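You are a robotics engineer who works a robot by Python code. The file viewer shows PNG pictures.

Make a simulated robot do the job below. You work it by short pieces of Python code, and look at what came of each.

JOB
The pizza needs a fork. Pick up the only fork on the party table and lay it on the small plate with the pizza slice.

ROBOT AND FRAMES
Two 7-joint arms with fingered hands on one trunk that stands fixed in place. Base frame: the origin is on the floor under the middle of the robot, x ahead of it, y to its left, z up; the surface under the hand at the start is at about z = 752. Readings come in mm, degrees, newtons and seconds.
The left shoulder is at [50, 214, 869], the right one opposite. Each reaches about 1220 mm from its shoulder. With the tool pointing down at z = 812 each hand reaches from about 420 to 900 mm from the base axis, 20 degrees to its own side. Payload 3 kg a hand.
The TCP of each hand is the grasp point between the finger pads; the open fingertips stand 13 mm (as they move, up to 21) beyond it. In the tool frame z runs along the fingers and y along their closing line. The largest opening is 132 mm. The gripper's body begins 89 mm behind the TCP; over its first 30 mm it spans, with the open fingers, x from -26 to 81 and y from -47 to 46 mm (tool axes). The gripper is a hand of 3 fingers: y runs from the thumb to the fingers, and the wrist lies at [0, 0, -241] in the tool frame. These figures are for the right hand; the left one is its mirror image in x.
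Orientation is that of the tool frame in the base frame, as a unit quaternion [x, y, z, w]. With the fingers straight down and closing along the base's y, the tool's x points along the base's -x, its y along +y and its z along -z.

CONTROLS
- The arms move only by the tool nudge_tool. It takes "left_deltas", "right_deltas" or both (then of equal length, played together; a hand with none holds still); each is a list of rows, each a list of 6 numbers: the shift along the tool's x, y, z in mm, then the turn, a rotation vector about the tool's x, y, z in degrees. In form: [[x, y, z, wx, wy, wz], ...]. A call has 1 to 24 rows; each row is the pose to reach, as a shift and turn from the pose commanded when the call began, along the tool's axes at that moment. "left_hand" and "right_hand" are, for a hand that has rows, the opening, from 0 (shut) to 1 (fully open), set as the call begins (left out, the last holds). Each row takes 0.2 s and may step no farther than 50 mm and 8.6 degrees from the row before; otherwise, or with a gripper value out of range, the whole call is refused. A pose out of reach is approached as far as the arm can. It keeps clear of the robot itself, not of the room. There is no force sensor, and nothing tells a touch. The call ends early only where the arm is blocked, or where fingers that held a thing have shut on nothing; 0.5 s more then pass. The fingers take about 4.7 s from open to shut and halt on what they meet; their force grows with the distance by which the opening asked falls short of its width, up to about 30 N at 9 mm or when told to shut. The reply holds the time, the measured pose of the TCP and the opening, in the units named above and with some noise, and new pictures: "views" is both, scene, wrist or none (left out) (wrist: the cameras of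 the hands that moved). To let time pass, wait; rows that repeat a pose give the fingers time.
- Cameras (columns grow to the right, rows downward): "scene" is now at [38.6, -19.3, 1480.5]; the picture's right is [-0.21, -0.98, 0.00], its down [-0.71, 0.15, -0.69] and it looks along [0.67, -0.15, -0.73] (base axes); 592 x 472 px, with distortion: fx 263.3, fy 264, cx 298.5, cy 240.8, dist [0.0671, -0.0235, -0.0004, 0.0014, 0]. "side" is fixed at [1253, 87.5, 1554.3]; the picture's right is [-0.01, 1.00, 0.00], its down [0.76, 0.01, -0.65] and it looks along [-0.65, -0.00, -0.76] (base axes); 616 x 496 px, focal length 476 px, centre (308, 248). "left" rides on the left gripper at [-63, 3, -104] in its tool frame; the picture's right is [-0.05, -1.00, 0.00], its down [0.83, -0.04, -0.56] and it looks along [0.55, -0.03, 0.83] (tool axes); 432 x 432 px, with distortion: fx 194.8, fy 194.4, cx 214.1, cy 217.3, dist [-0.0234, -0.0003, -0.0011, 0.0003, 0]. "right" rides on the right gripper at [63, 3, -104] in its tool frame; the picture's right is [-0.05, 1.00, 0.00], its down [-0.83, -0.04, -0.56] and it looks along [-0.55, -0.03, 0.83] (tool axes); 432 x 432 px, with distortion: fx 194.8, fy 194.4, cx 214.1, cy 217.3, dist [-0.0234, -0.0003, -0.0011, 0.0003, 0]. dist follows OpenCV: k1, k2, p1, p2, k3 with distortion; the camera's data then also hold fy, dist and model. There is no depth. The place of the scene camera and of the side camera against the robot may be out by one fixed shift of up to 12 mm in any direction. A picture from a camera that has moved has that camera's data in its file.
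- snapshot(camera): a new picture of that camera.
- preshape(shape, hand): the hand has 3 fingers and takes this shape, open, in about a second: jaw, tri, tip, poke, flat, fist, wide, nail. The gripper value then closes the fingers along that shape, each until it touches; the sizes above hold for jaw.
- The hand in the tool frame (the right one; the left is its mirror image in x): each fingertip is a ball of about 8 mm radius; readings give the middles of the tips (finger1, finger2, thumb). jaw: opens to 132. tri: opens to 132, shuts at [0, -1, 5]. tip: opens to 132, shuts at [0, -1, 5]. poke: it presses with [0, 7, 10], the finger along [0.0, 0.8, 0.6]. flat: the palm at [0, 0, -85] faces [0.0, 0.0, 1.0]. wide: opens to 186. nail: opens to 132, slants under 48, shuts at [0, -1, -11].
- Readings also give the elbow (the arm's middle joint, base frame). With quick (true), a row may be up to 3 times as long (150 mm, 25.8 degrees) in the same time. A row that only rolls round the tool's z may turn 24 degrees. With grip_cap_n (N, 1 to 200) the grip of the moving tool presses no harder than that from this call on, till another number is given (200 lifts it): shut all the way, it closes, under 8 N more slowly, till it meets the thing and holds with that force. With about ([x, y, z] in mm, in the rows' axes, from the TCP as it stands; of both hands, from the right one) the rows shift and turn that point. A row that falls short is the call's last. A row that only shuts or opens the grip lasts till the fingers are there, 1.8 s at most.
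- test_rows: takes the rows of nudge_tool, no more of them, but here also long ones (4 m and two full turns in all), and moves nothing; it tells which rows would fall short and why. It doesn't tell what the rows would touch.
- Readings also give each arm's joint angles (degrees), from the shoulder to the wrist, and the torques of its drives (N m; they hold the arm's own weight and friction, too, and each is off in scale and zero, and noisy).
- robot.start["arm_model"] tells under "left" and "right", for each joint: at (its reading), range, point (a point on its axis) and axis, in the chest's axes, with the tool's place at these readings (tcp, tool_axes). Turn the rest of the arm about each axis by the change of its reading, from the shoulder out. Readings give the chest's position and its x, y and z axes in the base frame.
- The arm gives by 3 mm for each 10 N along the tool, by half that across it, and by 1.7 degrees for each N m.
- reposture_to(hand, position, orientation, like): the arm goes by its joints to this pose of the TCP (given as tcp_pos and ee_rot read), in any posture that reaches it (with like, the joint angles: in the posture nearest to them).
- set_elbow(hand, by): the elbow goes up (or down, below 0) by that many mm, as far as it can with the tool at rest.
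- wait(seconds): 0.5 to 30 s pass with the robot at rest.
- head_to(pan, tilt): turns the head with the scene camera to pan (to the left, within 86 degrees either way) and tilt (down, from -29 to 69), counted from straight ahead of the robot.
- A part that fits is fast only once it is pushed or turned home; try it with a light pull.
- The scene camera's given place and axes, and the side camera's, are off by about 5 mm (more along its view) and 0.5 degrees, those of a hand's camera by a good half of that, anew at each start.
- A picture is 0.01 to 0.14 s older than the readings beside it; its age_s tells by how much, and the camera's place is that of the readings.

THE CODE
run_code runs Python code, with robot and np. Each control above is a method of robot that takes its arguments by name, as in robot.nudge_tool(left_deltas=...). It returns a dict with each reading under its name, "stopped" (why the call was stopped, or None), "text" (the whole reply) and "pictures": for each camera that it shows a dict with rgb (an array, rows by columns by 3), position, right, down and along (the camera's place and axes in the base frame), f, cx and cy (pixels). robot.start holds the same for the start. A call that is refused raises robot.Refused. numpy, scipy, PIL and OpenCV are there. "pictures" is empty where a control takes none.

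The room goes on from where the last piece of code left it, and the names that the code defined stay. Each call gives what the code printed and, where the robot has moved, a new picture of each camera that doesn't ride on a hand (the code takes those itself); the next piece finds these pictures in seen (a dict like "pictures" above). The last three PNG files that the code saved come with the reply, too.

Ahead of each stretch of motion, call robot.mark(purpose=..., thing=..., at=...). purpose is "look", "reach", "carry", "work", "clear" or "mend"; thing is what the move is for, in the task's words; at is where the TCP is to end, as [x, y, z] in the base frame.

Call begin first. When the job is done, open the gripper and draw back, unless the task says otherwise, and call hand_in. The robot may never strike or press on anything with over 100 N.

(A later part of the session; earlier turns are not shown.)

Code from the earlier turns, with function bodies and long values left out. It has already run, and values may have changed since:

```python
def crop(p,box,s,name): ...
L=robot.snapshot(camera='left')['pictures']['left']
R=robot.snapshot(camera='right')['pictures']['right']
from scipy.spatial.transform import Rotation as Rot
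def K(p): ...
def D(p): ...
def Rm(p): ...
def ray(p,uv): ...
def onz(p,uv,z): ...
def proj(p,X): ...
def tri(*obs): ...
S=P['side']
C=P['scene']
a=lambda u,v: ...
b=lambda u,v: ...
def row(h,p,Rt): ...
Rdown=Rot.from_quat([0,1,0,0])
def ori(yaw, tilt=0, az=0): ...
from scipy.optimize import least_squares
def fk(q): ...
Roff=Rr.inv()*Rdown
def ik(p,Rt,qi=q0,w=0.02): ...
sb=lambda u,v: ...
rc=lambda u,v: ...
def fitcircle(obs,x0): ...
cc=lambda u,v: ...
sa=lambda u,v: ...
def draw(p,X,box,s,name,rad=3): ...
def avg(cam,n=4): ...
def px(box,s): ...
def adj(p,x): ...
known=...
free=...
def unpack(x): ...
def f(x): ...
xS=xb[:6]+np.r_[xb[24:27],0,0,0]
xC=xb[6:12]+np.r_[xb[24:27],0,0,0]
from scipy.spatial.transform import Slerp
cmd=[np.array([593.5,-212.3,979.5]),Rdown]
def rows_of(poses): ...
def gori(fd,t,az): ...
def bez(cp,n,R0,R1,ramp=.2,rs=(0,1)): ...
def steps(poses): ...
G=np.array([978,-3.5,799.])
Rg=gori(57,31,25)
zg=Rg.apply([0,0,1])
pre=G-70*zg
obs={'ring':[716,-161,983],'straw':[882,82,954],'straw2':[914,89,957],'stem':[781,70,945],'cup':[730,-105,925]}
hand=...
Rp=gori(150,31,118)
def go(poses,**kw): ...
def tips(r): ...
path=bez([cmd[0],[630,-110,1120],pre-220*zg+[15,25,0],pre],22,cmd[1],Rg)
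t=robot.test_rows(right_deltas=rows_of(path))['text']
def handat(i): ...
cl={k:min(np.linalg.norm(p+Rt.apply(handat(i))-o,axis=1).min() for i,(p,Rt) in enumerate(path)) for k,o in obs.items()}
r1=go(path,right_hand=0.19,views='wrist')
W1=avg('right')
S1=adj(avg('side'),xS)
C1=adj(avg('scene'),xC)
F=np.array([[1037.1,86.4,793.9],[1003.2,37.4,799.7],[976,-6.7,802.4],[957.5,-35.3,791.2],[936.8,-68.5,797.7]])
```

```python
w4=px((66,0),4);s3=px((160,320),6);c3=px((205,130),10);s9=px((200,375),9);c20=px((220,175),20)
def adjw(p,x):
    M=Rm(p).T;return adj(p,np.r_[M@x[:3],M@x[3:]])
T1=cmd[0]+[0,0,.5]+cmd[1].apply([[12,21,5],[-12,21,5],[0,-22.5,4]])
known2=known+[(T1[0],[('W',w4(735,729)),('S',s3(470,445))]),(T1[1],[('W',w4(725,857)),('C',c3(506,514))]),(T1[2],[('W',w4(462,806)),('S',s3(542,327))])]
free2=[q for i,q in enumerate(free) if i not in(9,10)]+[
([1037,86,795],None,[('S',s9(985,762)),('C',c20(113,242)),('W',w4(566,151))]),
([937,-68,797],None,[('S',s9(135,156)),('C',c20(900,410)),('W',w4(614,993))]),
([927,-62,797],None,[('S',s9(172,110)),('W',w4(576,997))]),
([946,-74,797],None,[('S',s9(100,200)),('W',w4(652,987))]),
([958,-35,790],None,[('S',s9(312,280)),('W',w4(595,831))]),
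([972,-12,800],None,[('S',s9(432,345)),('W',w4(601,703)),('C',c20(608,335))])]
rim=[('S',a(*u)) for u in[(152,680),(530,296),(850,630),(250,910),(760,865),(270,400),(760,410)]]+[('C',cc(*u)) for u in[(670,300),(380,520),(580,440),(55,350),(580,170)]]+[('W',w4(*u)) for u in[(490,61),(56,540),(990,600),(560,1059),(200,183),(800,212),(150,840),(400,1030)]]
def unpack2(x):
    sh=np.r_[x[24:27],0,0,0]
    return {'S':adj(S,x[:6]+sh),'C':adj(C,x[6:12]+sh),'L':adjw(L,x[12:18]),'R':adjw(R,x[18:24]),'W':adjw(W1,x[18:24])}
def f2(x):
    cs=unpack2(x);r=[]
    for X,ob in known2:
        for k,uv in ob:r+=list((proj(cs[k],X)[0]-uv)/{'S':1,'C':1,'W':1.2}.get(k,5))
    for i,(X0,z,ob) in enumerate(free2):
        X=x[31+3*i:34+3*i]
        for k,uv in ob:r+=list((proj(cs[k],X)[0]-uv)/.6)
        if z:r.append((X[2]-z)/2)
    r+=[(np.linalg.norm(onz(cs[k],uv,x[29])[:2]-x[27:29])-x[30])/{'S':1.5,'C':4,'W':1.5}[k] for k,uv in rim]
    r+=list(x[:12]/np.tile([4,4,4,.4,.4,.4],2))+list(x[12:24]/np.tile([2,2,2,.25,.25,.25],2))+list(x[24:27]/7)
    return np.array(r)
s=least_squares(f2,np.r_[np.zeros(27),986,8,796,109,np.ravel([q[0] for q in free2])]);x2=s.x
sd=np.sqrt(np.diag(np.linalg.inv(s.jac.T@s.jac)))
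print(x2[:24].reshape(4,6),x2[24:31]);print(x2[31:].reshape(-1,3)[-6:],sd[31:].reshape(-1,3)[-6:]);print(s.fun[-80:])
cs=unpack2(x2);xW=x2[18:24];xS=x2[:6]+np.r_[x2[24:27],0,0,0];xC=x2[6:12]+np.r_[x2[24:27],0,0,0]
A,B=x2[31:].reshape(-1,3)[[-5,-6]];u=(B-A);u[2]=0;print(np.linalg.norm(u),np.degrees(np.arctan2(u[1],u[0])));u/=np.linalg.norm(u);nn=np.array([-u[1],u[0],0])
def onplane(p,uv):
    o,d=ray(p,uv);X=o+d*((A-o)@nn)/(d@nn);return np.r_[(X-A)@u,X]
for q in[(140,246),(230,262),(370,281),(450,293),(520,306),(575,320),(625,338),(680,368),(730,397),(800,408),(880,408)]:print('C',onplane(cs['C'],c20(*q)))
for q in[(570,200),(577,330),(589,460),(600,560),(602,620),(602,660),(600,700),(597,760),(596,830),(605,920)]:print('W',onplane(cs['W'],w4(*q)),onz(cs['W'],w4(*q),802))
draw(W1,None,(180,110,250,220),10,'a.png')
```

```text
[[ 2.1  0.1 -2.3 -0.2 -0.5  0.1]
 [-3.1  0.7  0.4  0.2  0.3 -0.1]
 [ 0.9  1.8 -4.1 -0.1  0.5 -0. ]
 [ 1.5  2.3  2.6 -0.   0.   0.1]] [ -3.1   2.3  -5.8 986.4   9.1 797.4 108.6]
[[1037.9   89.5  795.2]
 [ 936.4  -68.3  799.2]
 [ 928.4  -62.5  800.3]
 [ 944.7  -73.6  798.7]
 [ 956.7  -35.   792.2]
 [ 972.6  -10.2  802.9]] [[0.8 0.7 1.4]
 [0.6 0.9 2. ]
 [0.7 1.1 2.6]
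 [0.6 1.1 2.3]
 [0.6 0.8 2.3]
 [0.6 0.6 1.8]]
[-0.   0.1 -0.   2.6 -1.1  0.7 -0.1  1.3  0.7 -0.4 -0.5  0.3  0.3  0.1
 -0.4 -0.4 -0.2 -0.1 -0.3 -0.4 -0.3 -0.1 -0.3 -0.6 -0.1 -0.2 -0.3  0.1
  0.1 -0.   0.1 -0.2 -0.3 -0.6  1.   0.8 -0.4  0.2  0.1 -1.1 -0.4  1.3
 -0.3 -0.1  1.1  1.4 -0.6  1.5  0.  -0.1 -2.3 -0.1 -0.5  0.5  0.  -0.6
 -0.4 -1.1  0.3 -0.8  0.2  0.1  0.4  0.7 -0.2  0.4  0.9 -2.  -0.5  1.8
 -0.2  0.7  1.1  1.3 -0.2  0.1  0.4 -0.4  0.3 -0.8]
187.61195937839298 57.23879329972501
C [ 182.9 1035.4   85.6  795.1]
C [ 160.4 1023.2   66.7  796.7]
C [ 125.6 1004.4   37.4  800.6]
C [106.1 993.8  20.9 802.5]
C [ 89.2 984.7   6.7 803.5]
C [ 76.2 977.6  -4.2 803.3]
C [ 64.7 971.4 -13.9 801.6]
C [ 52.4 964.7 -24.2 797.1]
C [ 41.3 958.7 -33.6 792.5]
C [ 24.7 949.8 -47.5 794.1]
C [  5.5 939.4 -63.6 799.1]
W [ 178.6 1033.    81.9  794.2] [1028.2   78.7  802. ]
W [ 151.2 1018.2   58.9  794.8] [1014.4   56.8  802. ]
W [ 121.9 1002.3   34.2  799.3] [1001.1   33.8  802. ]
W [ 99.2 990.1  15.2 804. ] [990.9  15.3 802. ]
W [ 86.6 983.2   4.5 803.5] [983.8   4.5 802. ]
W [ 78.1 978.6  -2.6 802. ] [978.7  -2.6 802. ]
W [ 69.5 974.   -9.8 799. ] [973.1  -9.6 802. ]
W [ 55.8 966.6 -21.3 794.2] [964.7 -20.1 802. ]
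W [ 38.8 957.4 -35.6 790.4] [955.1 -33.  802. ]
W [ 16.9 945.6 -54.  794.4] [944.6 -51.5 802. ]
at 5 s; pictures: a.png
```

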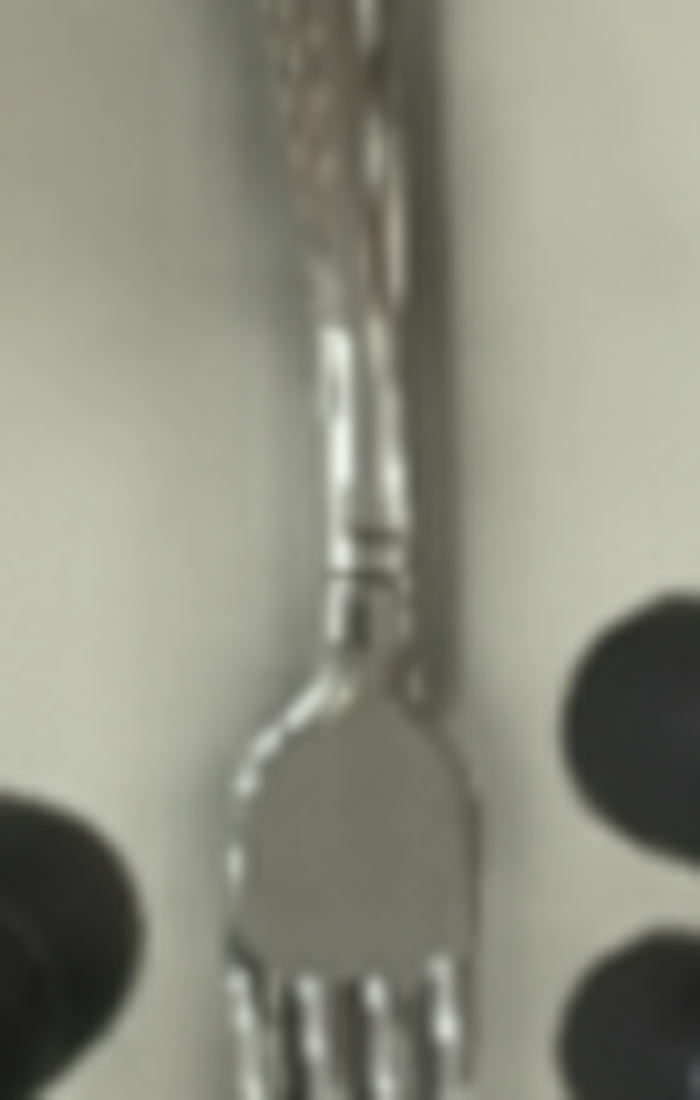

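```python
G=np.array([978.6,-2.7,800.3]);g=G-Rg.apply([0,-.6,4.6])
path=bez([cmd[0],g],7,cmd[1],Rg,ramp=.4)
t=robot.test_rows(right_deltas=rows_of(path))['text'];print(t);assert t.startswith('every')
robot.mark(purpose='reach',thing='the fork',at=list(map(float,g)))
r2=go(path,right_hand=0.125,views='wrist');print(tips(r2))
W2=adjw(avg('right'),xW);S1=adj(avg('side'),xS);C1=adj(avg('scene'),xC)
F=np.vstack([x2[31:].reshape(-1,3)[-6:],[978.6,-2.7,802.7]])
draw(W2,np.vstack([F,tips(r2)]),(66,0,366,330),4,'a.png')
draw(S1,np.vstack([F,tips(r2)]),(160,320,330,480),6,'b.png')
draw(C1,np.vstack([F,tips(r2)]),(205,130,305,220),10,'c.png')
```

```text
every row is in reach
right fingertips at the last pose, as now bent (base frame): [[1001.0, -4.0, 812.0], [991.0, -24.0, 802.0], [961.0, 8.0, 795.0]]
stopped None
clock: 6.8
right_tcp_pos: [977.5, -4.0, 809.4]
right_ee_rot: [0.83, 0.49, 0.264, 0.024]
right_finger_gap: 16.3
right_shape: jaw
right_fingertips: [[13.2, 15.6, 5.0], [-12.4, 15.9, 5.7], [-0.8, -15.1, 2.6]]
right_joint angles: [-12.0, 30.0, 1.4, -1.4, 9.0, 22.0, 36.6]
right_joint torques: [1.39, -12.2, 1.64, 4.01, 0.22, 1.13, 0.0]
right_elbow: [597.3, -114.6, 1069.7]
right joints allow a turn about the tool's z of: [130.0, -210.0]
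err [0.6 0.  5. ] [ 0.3 -0.1  0. ]
[[997.3  -0.1 815.2]
 [988.2 -21.2 804.1]
 [966.3   3.7 802.3]]
at 7 s; pictures: scene, side, a.png, b.png, c.png
```

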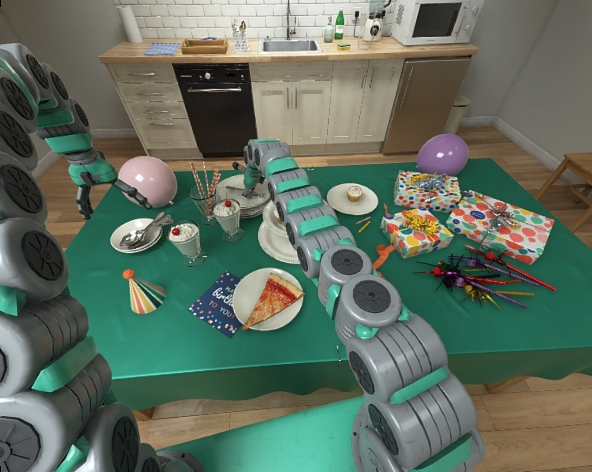

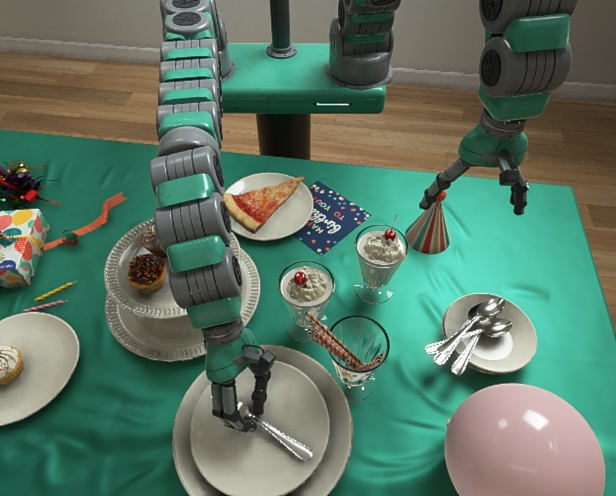

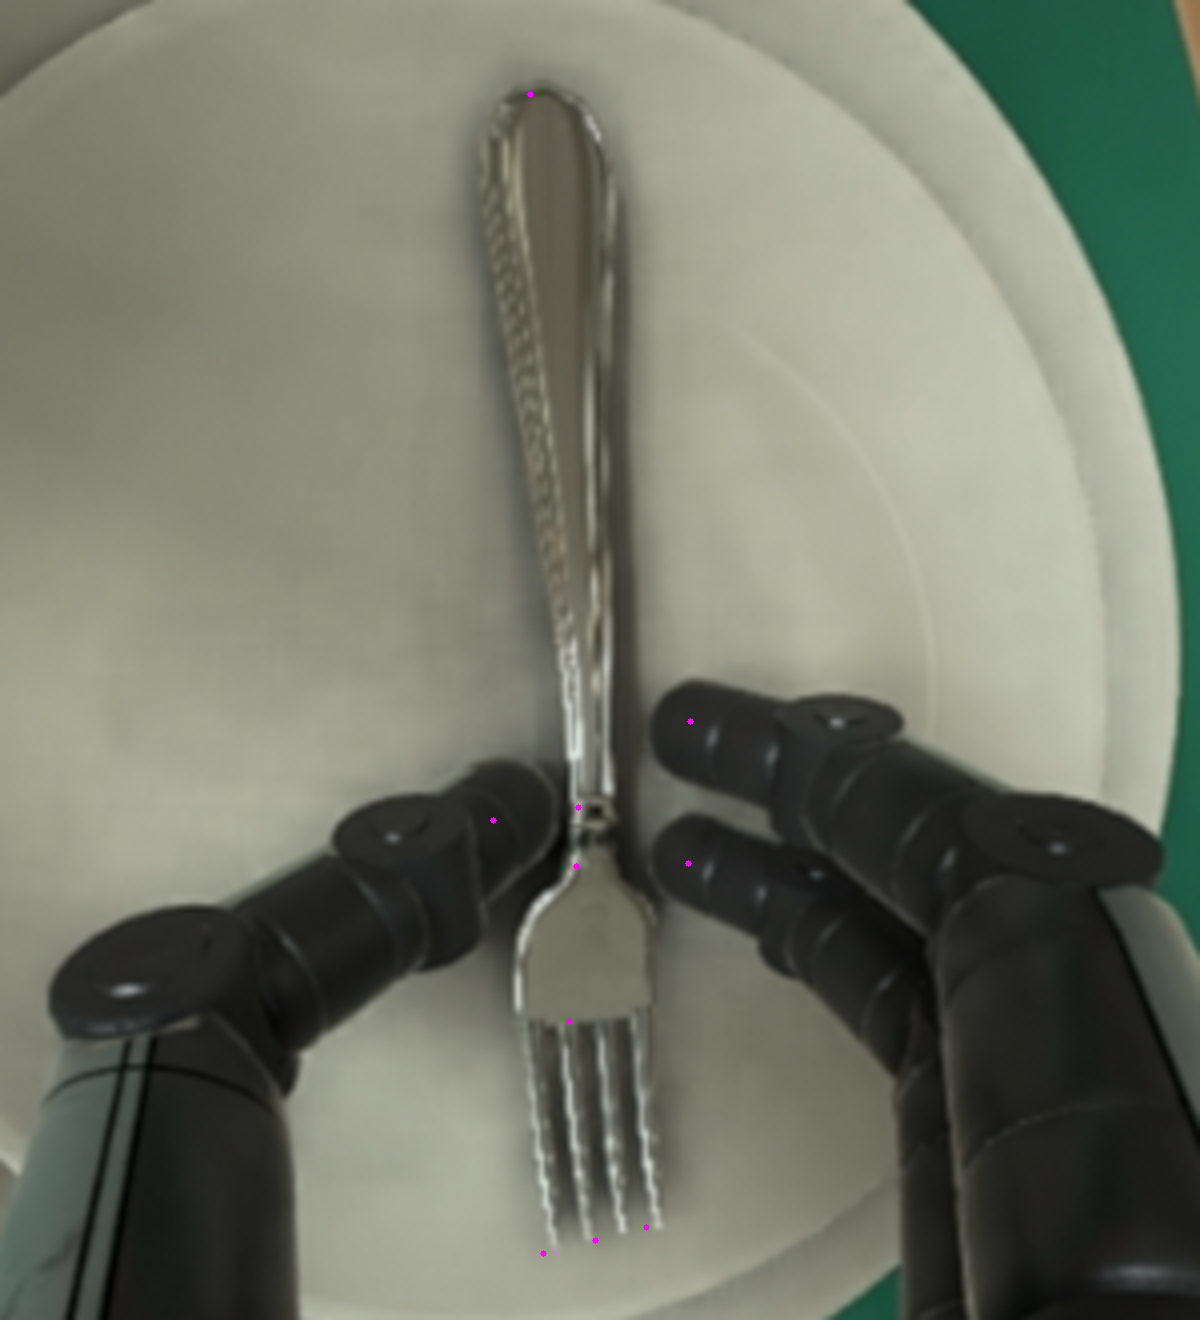

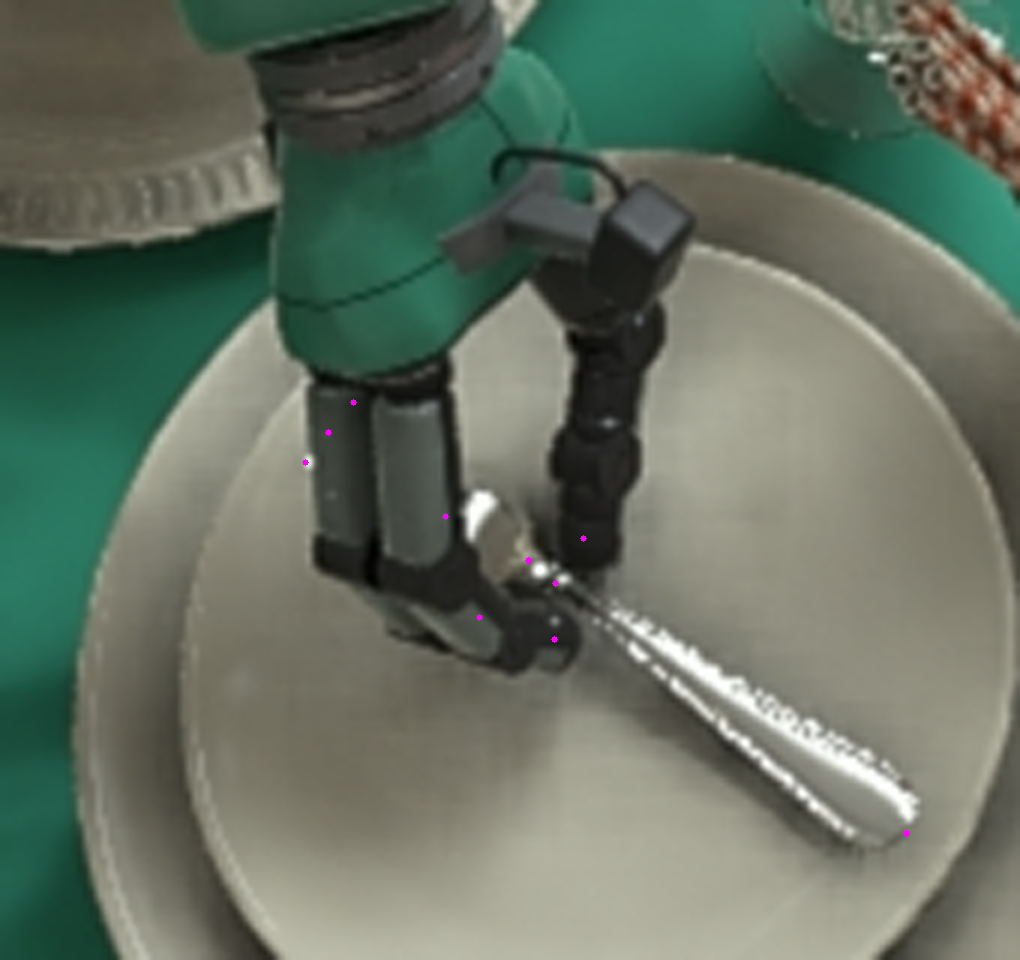

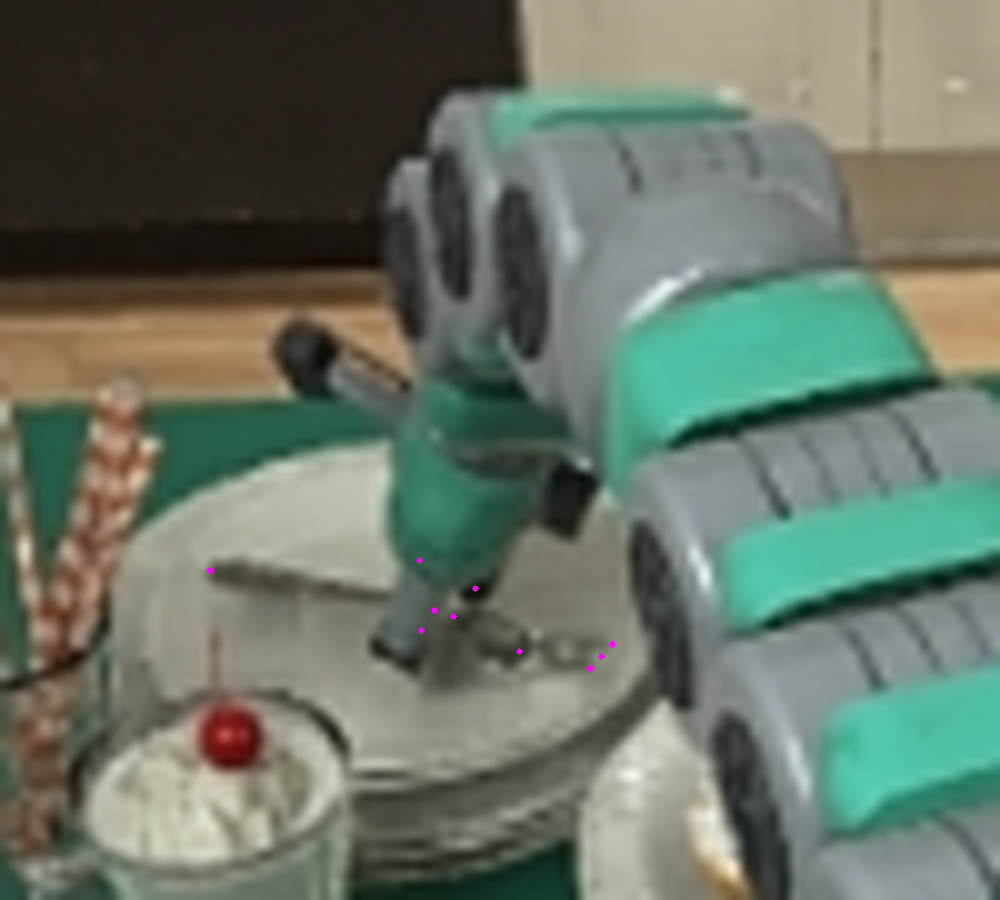

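```python
W1a=adjw(W1,xW)
prs={'end':((566,151),(540,84)),'tineL':((576,997),(556,1252)),'tineR':((652,987),(660,1232)),'root':((595,831),(585,1022)),'ring':((602,660),(594,812))}
for k,(p1,p2) in prs.items():print(k,tri((W1a,w4(*p1)),(W2,w4(*p2))))
print('ring',tri((W2,w4(594,812)),(S1,s3(552,575))),'end',tri((W2,w4(540,84)),(cs['S'],s9(985,762))),'root',tri((W2,w4(585,1022)),(cs['S'],s9(312,280))),tri((W2,w4(556,1252)),(cs['S'],s9(172,110))),tri((W2,w4(660,1232)),(cs['S'],s9(100,200))))
def pt(q,loc):
    pts,Rr=fk(q);return pts[-1]+(Rr*Roff).apply(loc)
def jac(q,loc):
    q=np.array(q,float);return np.array([(pt(q+np.eye(7)[i]*.01,loc)-pt(q,loc))/np.radians(.01)/1000 for i in range(7)])/np.array([1,3,2,4,1,3,1])[:,None]
dt=np.array(r2['right_joint torques'])-r1['right_joint torques']
for loc in([0,-17,12],[-12,16,12]):
    J=jac(r2['right_joint angles'],loc);Fc=np.linalg.lstsq(J,-dt,rcond=None)[0];print(Fc,(J@Fc+dt)*10)
print(fk(r2['right_joint angles'])[0][-7:])
im=(255*(W2['rgb']/255.)**.55).astype(np.uint8);Wb=dict(W2,rgb=im)
draw(Wb,None,(160,150,290,260),9,'a.png')
draw(dict(S1,rgb=(255*(S1['rgb']/255.)**.6).astype(np.uint8)),None,(215,385,285,445),14,'b.png')
draw(S1,None,(90,190,290,370),5,'c.png')
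```

```text
end (array([1039.5,   90.6,  794.3]), [1.2, 1.2])
tineL (array([929.2, -63.9, 799. ]), [1.1, 1.1])
tineR (array([945.3, -73.6, 800.9]), [1.2, 1.2])
root (array([957.9, -36.3, 791.5]), [1.3, 1.3])
ring (array([978.3,  -3.2, 806.4]), [1.3, 1.3])
ring (array([978.8,  -3.1, 809.6]), [0.3, 0.3]) end (array([1039. ,   88. ,  797.5]), [0.9, 0.9]) root (array([958.9, -33.8, 798.4]), [0.5, 0.5]) (array([930.8, -61. , 804.9]), [0.2, 0.2]) (array([946.6, -72.3, 803.5]), [0.3, 0.3])
[-3.2 -0.5 15.3] [ 0.8 -3.2  1.9  8.5  7.1 -5.5  0. ]
[-4.3 -0.5 15.3] [-0.2 -3.5  1.4  8.5  2.9 -5.7 -1.7]
[[ 598.9 -114.  1067.9]
 [ 673.4 -102.  1075.2]
 [ 737.5  -91.6 1081.6]
 [ 808.6  -75.6 1060.6]
 [ 865.8  -58.  1014.1]
 [ 893.7  -44.8  962.6]
 [ 977.7   -4.9  807. ]]
at 7 s; pictures: a.png, b.png, c.png
```

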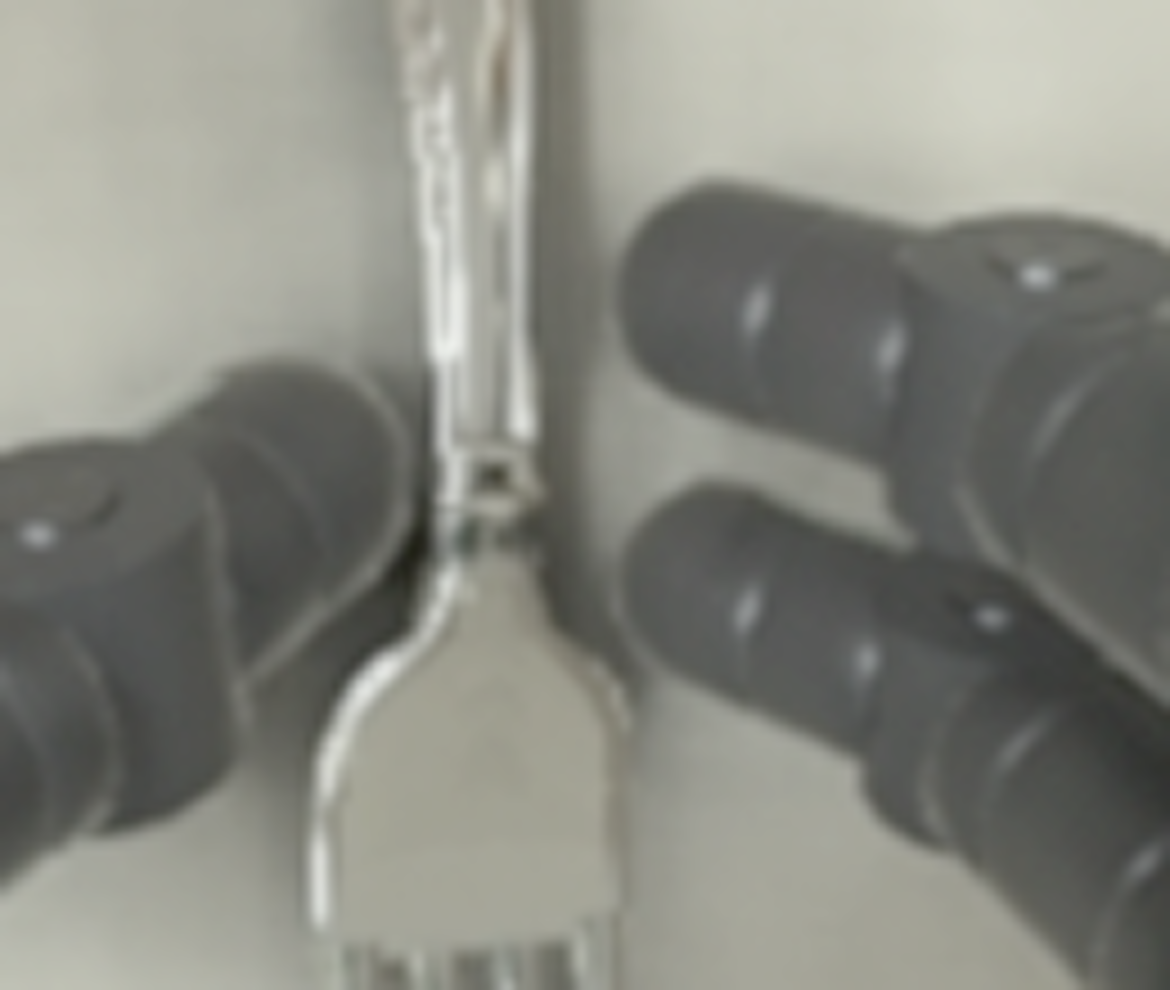

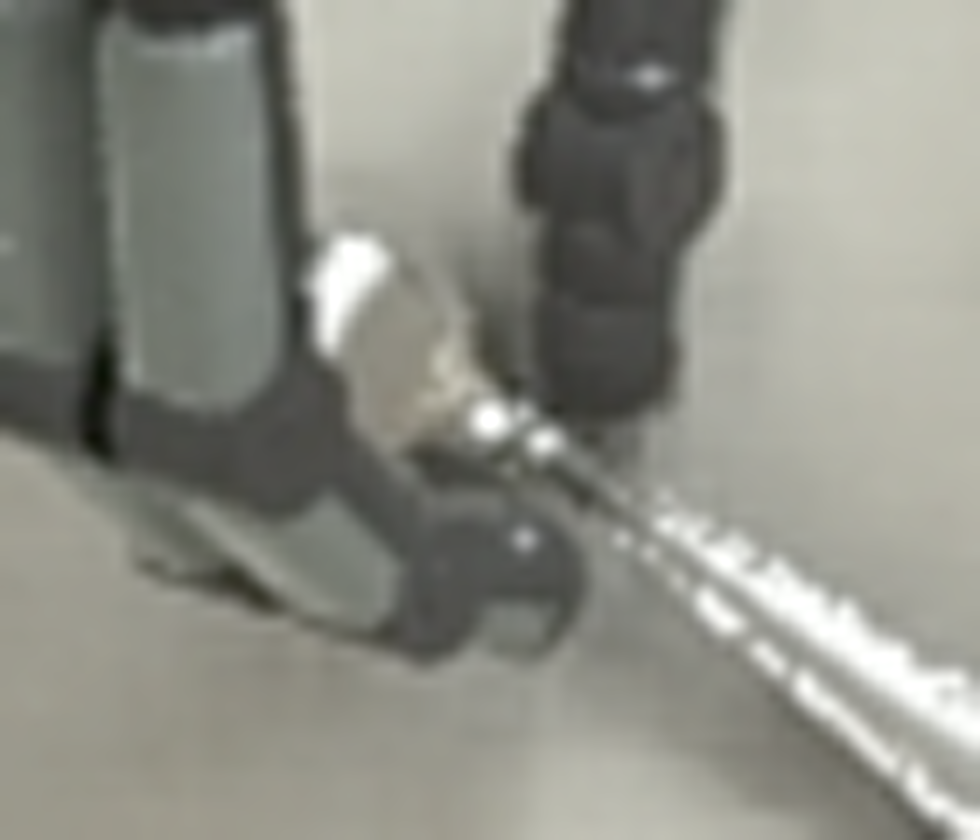

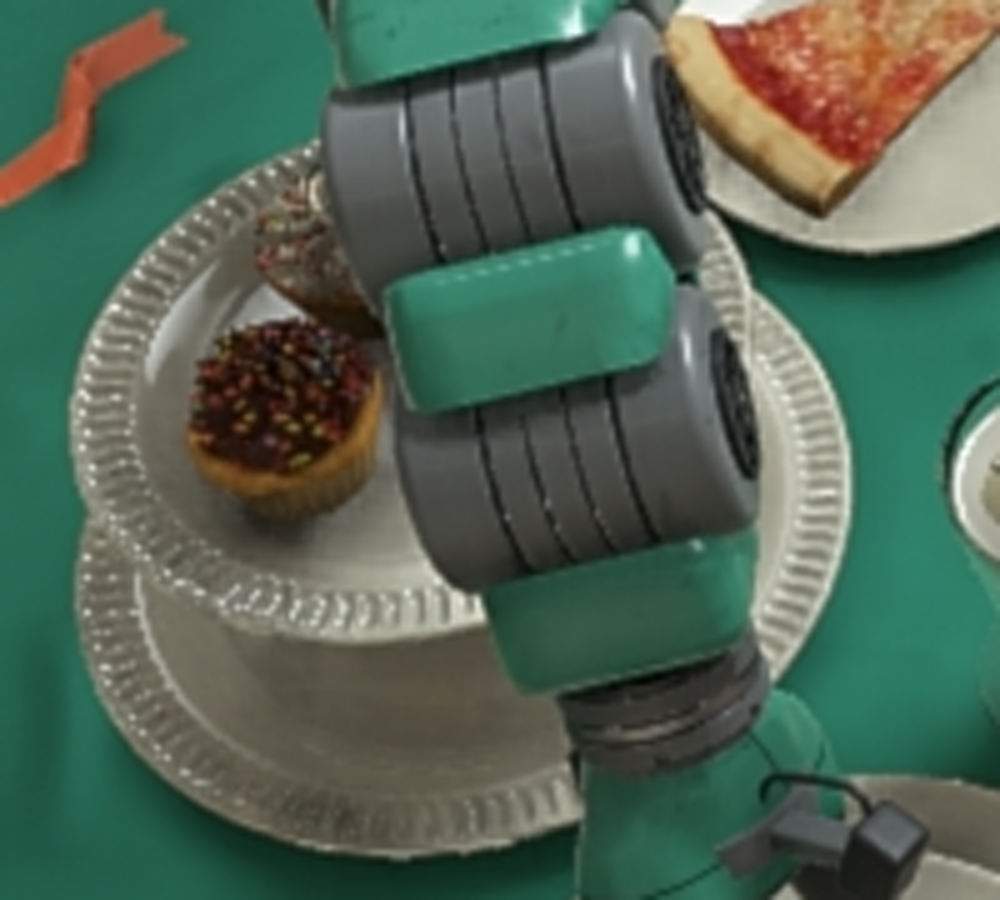

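```python
g2=g+[0,0,3.5]+nn*0.6+u*1.0
robot.mark(purpose='reach',thing='the fork',at=list(map(float,g2)))
r3=go([(g2,Rg)]*2,right_hand=0,grip_cap_n=12,views='wrist');print(tips(r3))
W3=adjw(avg('right'),xW);S1=adj(avg('side'),xS);C1=adj(avg('scene'),xC)
draw(W3,None,(66,0,366,330),4,'a.png')
draw(S1,None,(160,320,330,480),6,'b.png')
draw(C1,None,(205,130,305,220),10,'c.png')
```

```text
stopped None
clock: 7.7
right_tcp_pos: [976.9, -2.7, 808.7]
right_ee_rot: [0.829, 0.491, 0.265, 0.024]
right_finger_gap: 1.0
right_shape: jaw
right_fingertips: [[11.8, 7.3, 4.6], [-11.9, 10.8, 5.6], [0.1, -11.6, 5.5]]
right_joint angles: [-12.1, 30.0, 1.4, -1.5, 8.9, 22.1, 36.7]
right_joint torques: [0.74, -23.77, 1.39, -4.2, 0.45, 0.32, 0.09]
right_elbow: [601.6, -111.6, 1070.8]
right joints allow a turn about the tool's z of: [130.0, -210.0]
err [-0.1  0.1  0.8] [ 0.3  0.  -0.1]
[[989.3   4.3 811.9]
 [983.7 -16.9 802.2]
 [970.2   4.6 800.5]]
at 8 s; pictures: scene, side, a.png, b.png, c.png
```

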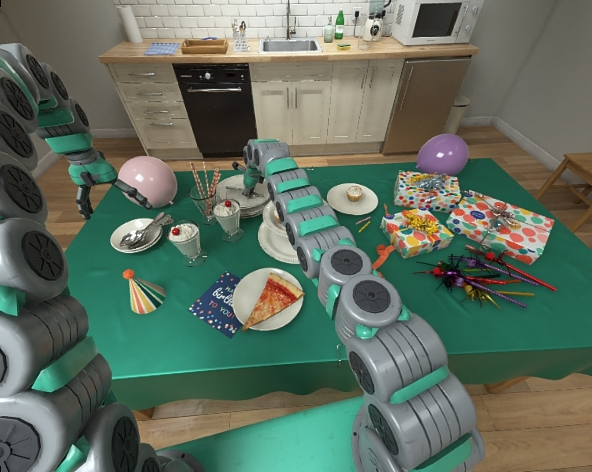

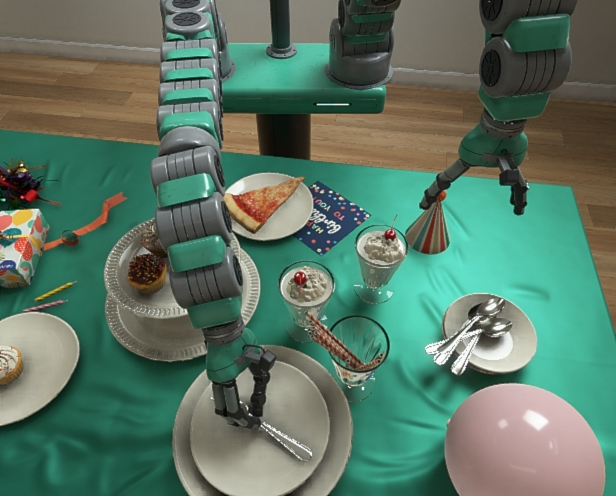

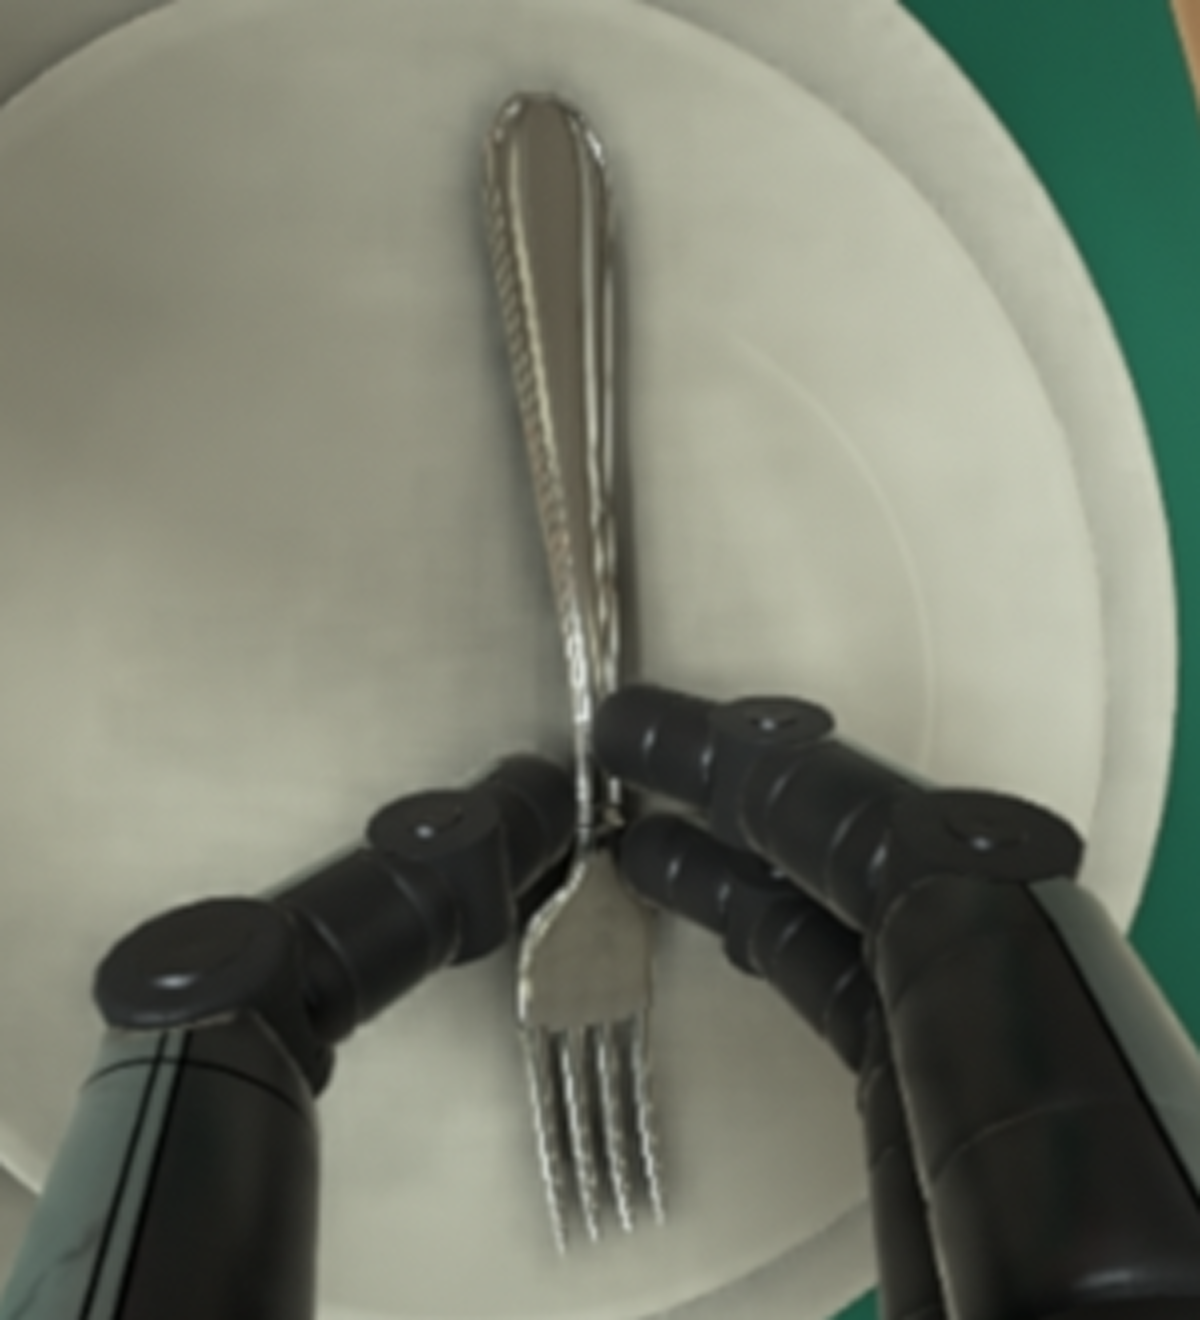

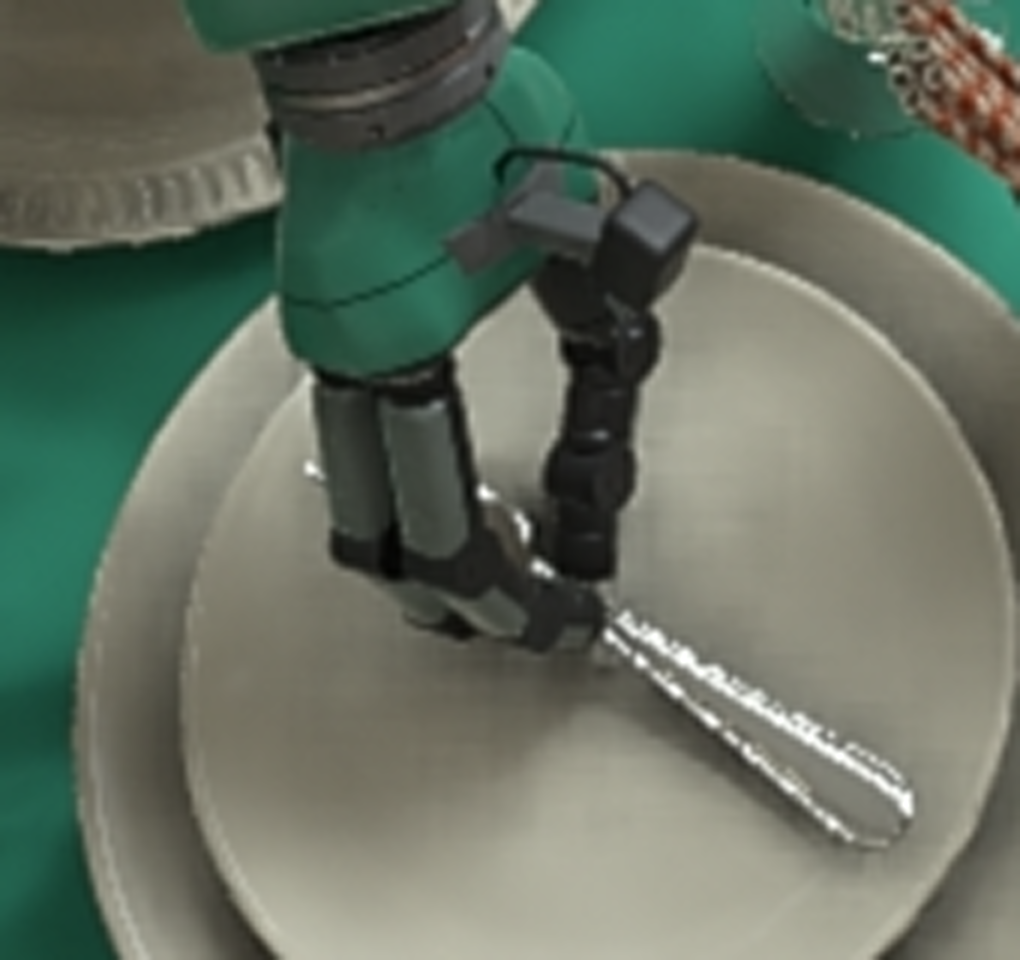

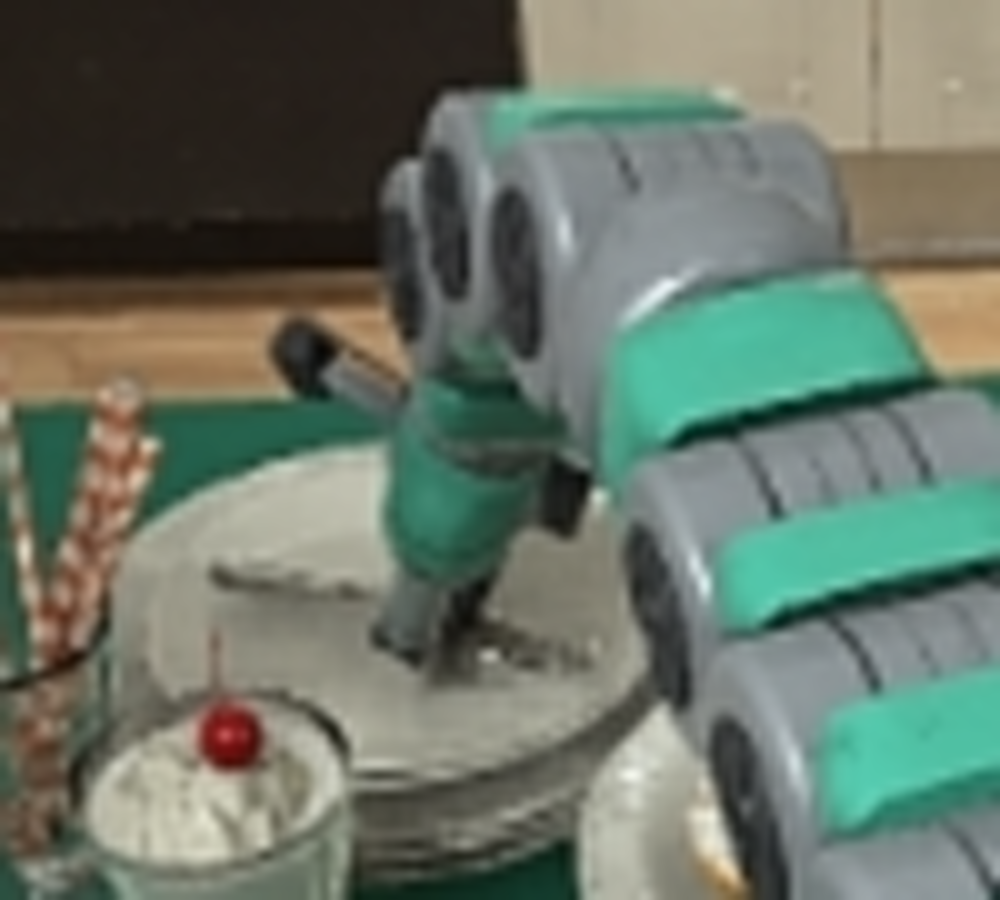

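```python
robot.mark(purpose='carry',thing='the fork',at=[510.,22.,782.])
path=bez([cmd[0],g2+[0,0,20],g2+[-10,-3,40]],6,Rg,Rg,ramp=.4)
t=robot.test_rows(right_deltas=rows_of(path))['text'];print(t);assert t.startswith('every')
r4=go(path,views='wrist');print(tips(r4))
W4=adjw(avg('right'),xW);S1=adj(avg('side'),xS);C1=adj(avg('scene'),xC)
draw(W4,None,(66,0,366,330),4,'a.png')
draw(S1,None,(160,320,330,480),6,'b.png')
draw(C1,None,(205,130,305,220),10,'c.png')
```

```text
every row is in reach
right fingertips at the last pose, as now bent (base frame): [[979.0, 1.0, 851.0], [974.0, -20.0, 842.0], [961.0, 1.0, 841.0]]
stopped None
clock: 9.4
right_tcp_pos: [966.9, -5.8, 847.5]
right_ee_rot: [0.829, 0.491, 0.265, 0.024]
right_finger_gap: 0.1
right_shape: jaw
right_fingertips: [[11.7, 4.0, 3.6], [-12.2, 3.6, 4.5], [-0.3, -3.6, 1.8]]
right_joint angles: [-12.1, 27.4, 1.4, 1.2, 8.8, 21.2, 36.2]
right_joint torques: [0.86, -26.44, 1.68, -6.98, 0.39, -0.38, 0.03]
right_elbow: [589.9, -115.0, 1117.8]
right joints allow a turn about the tool's z of: [140.0, -210.0]
err [-0.1  0.  -0.4] [ 0.3  0.  -0.1]
[[976.2   2.6 850.5]
 [967.3 -16.8 839.6]
 [964.7  -3.8 844.7]]
at 9 s; pictures: scene, side, a.png, b.png, c.png
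```

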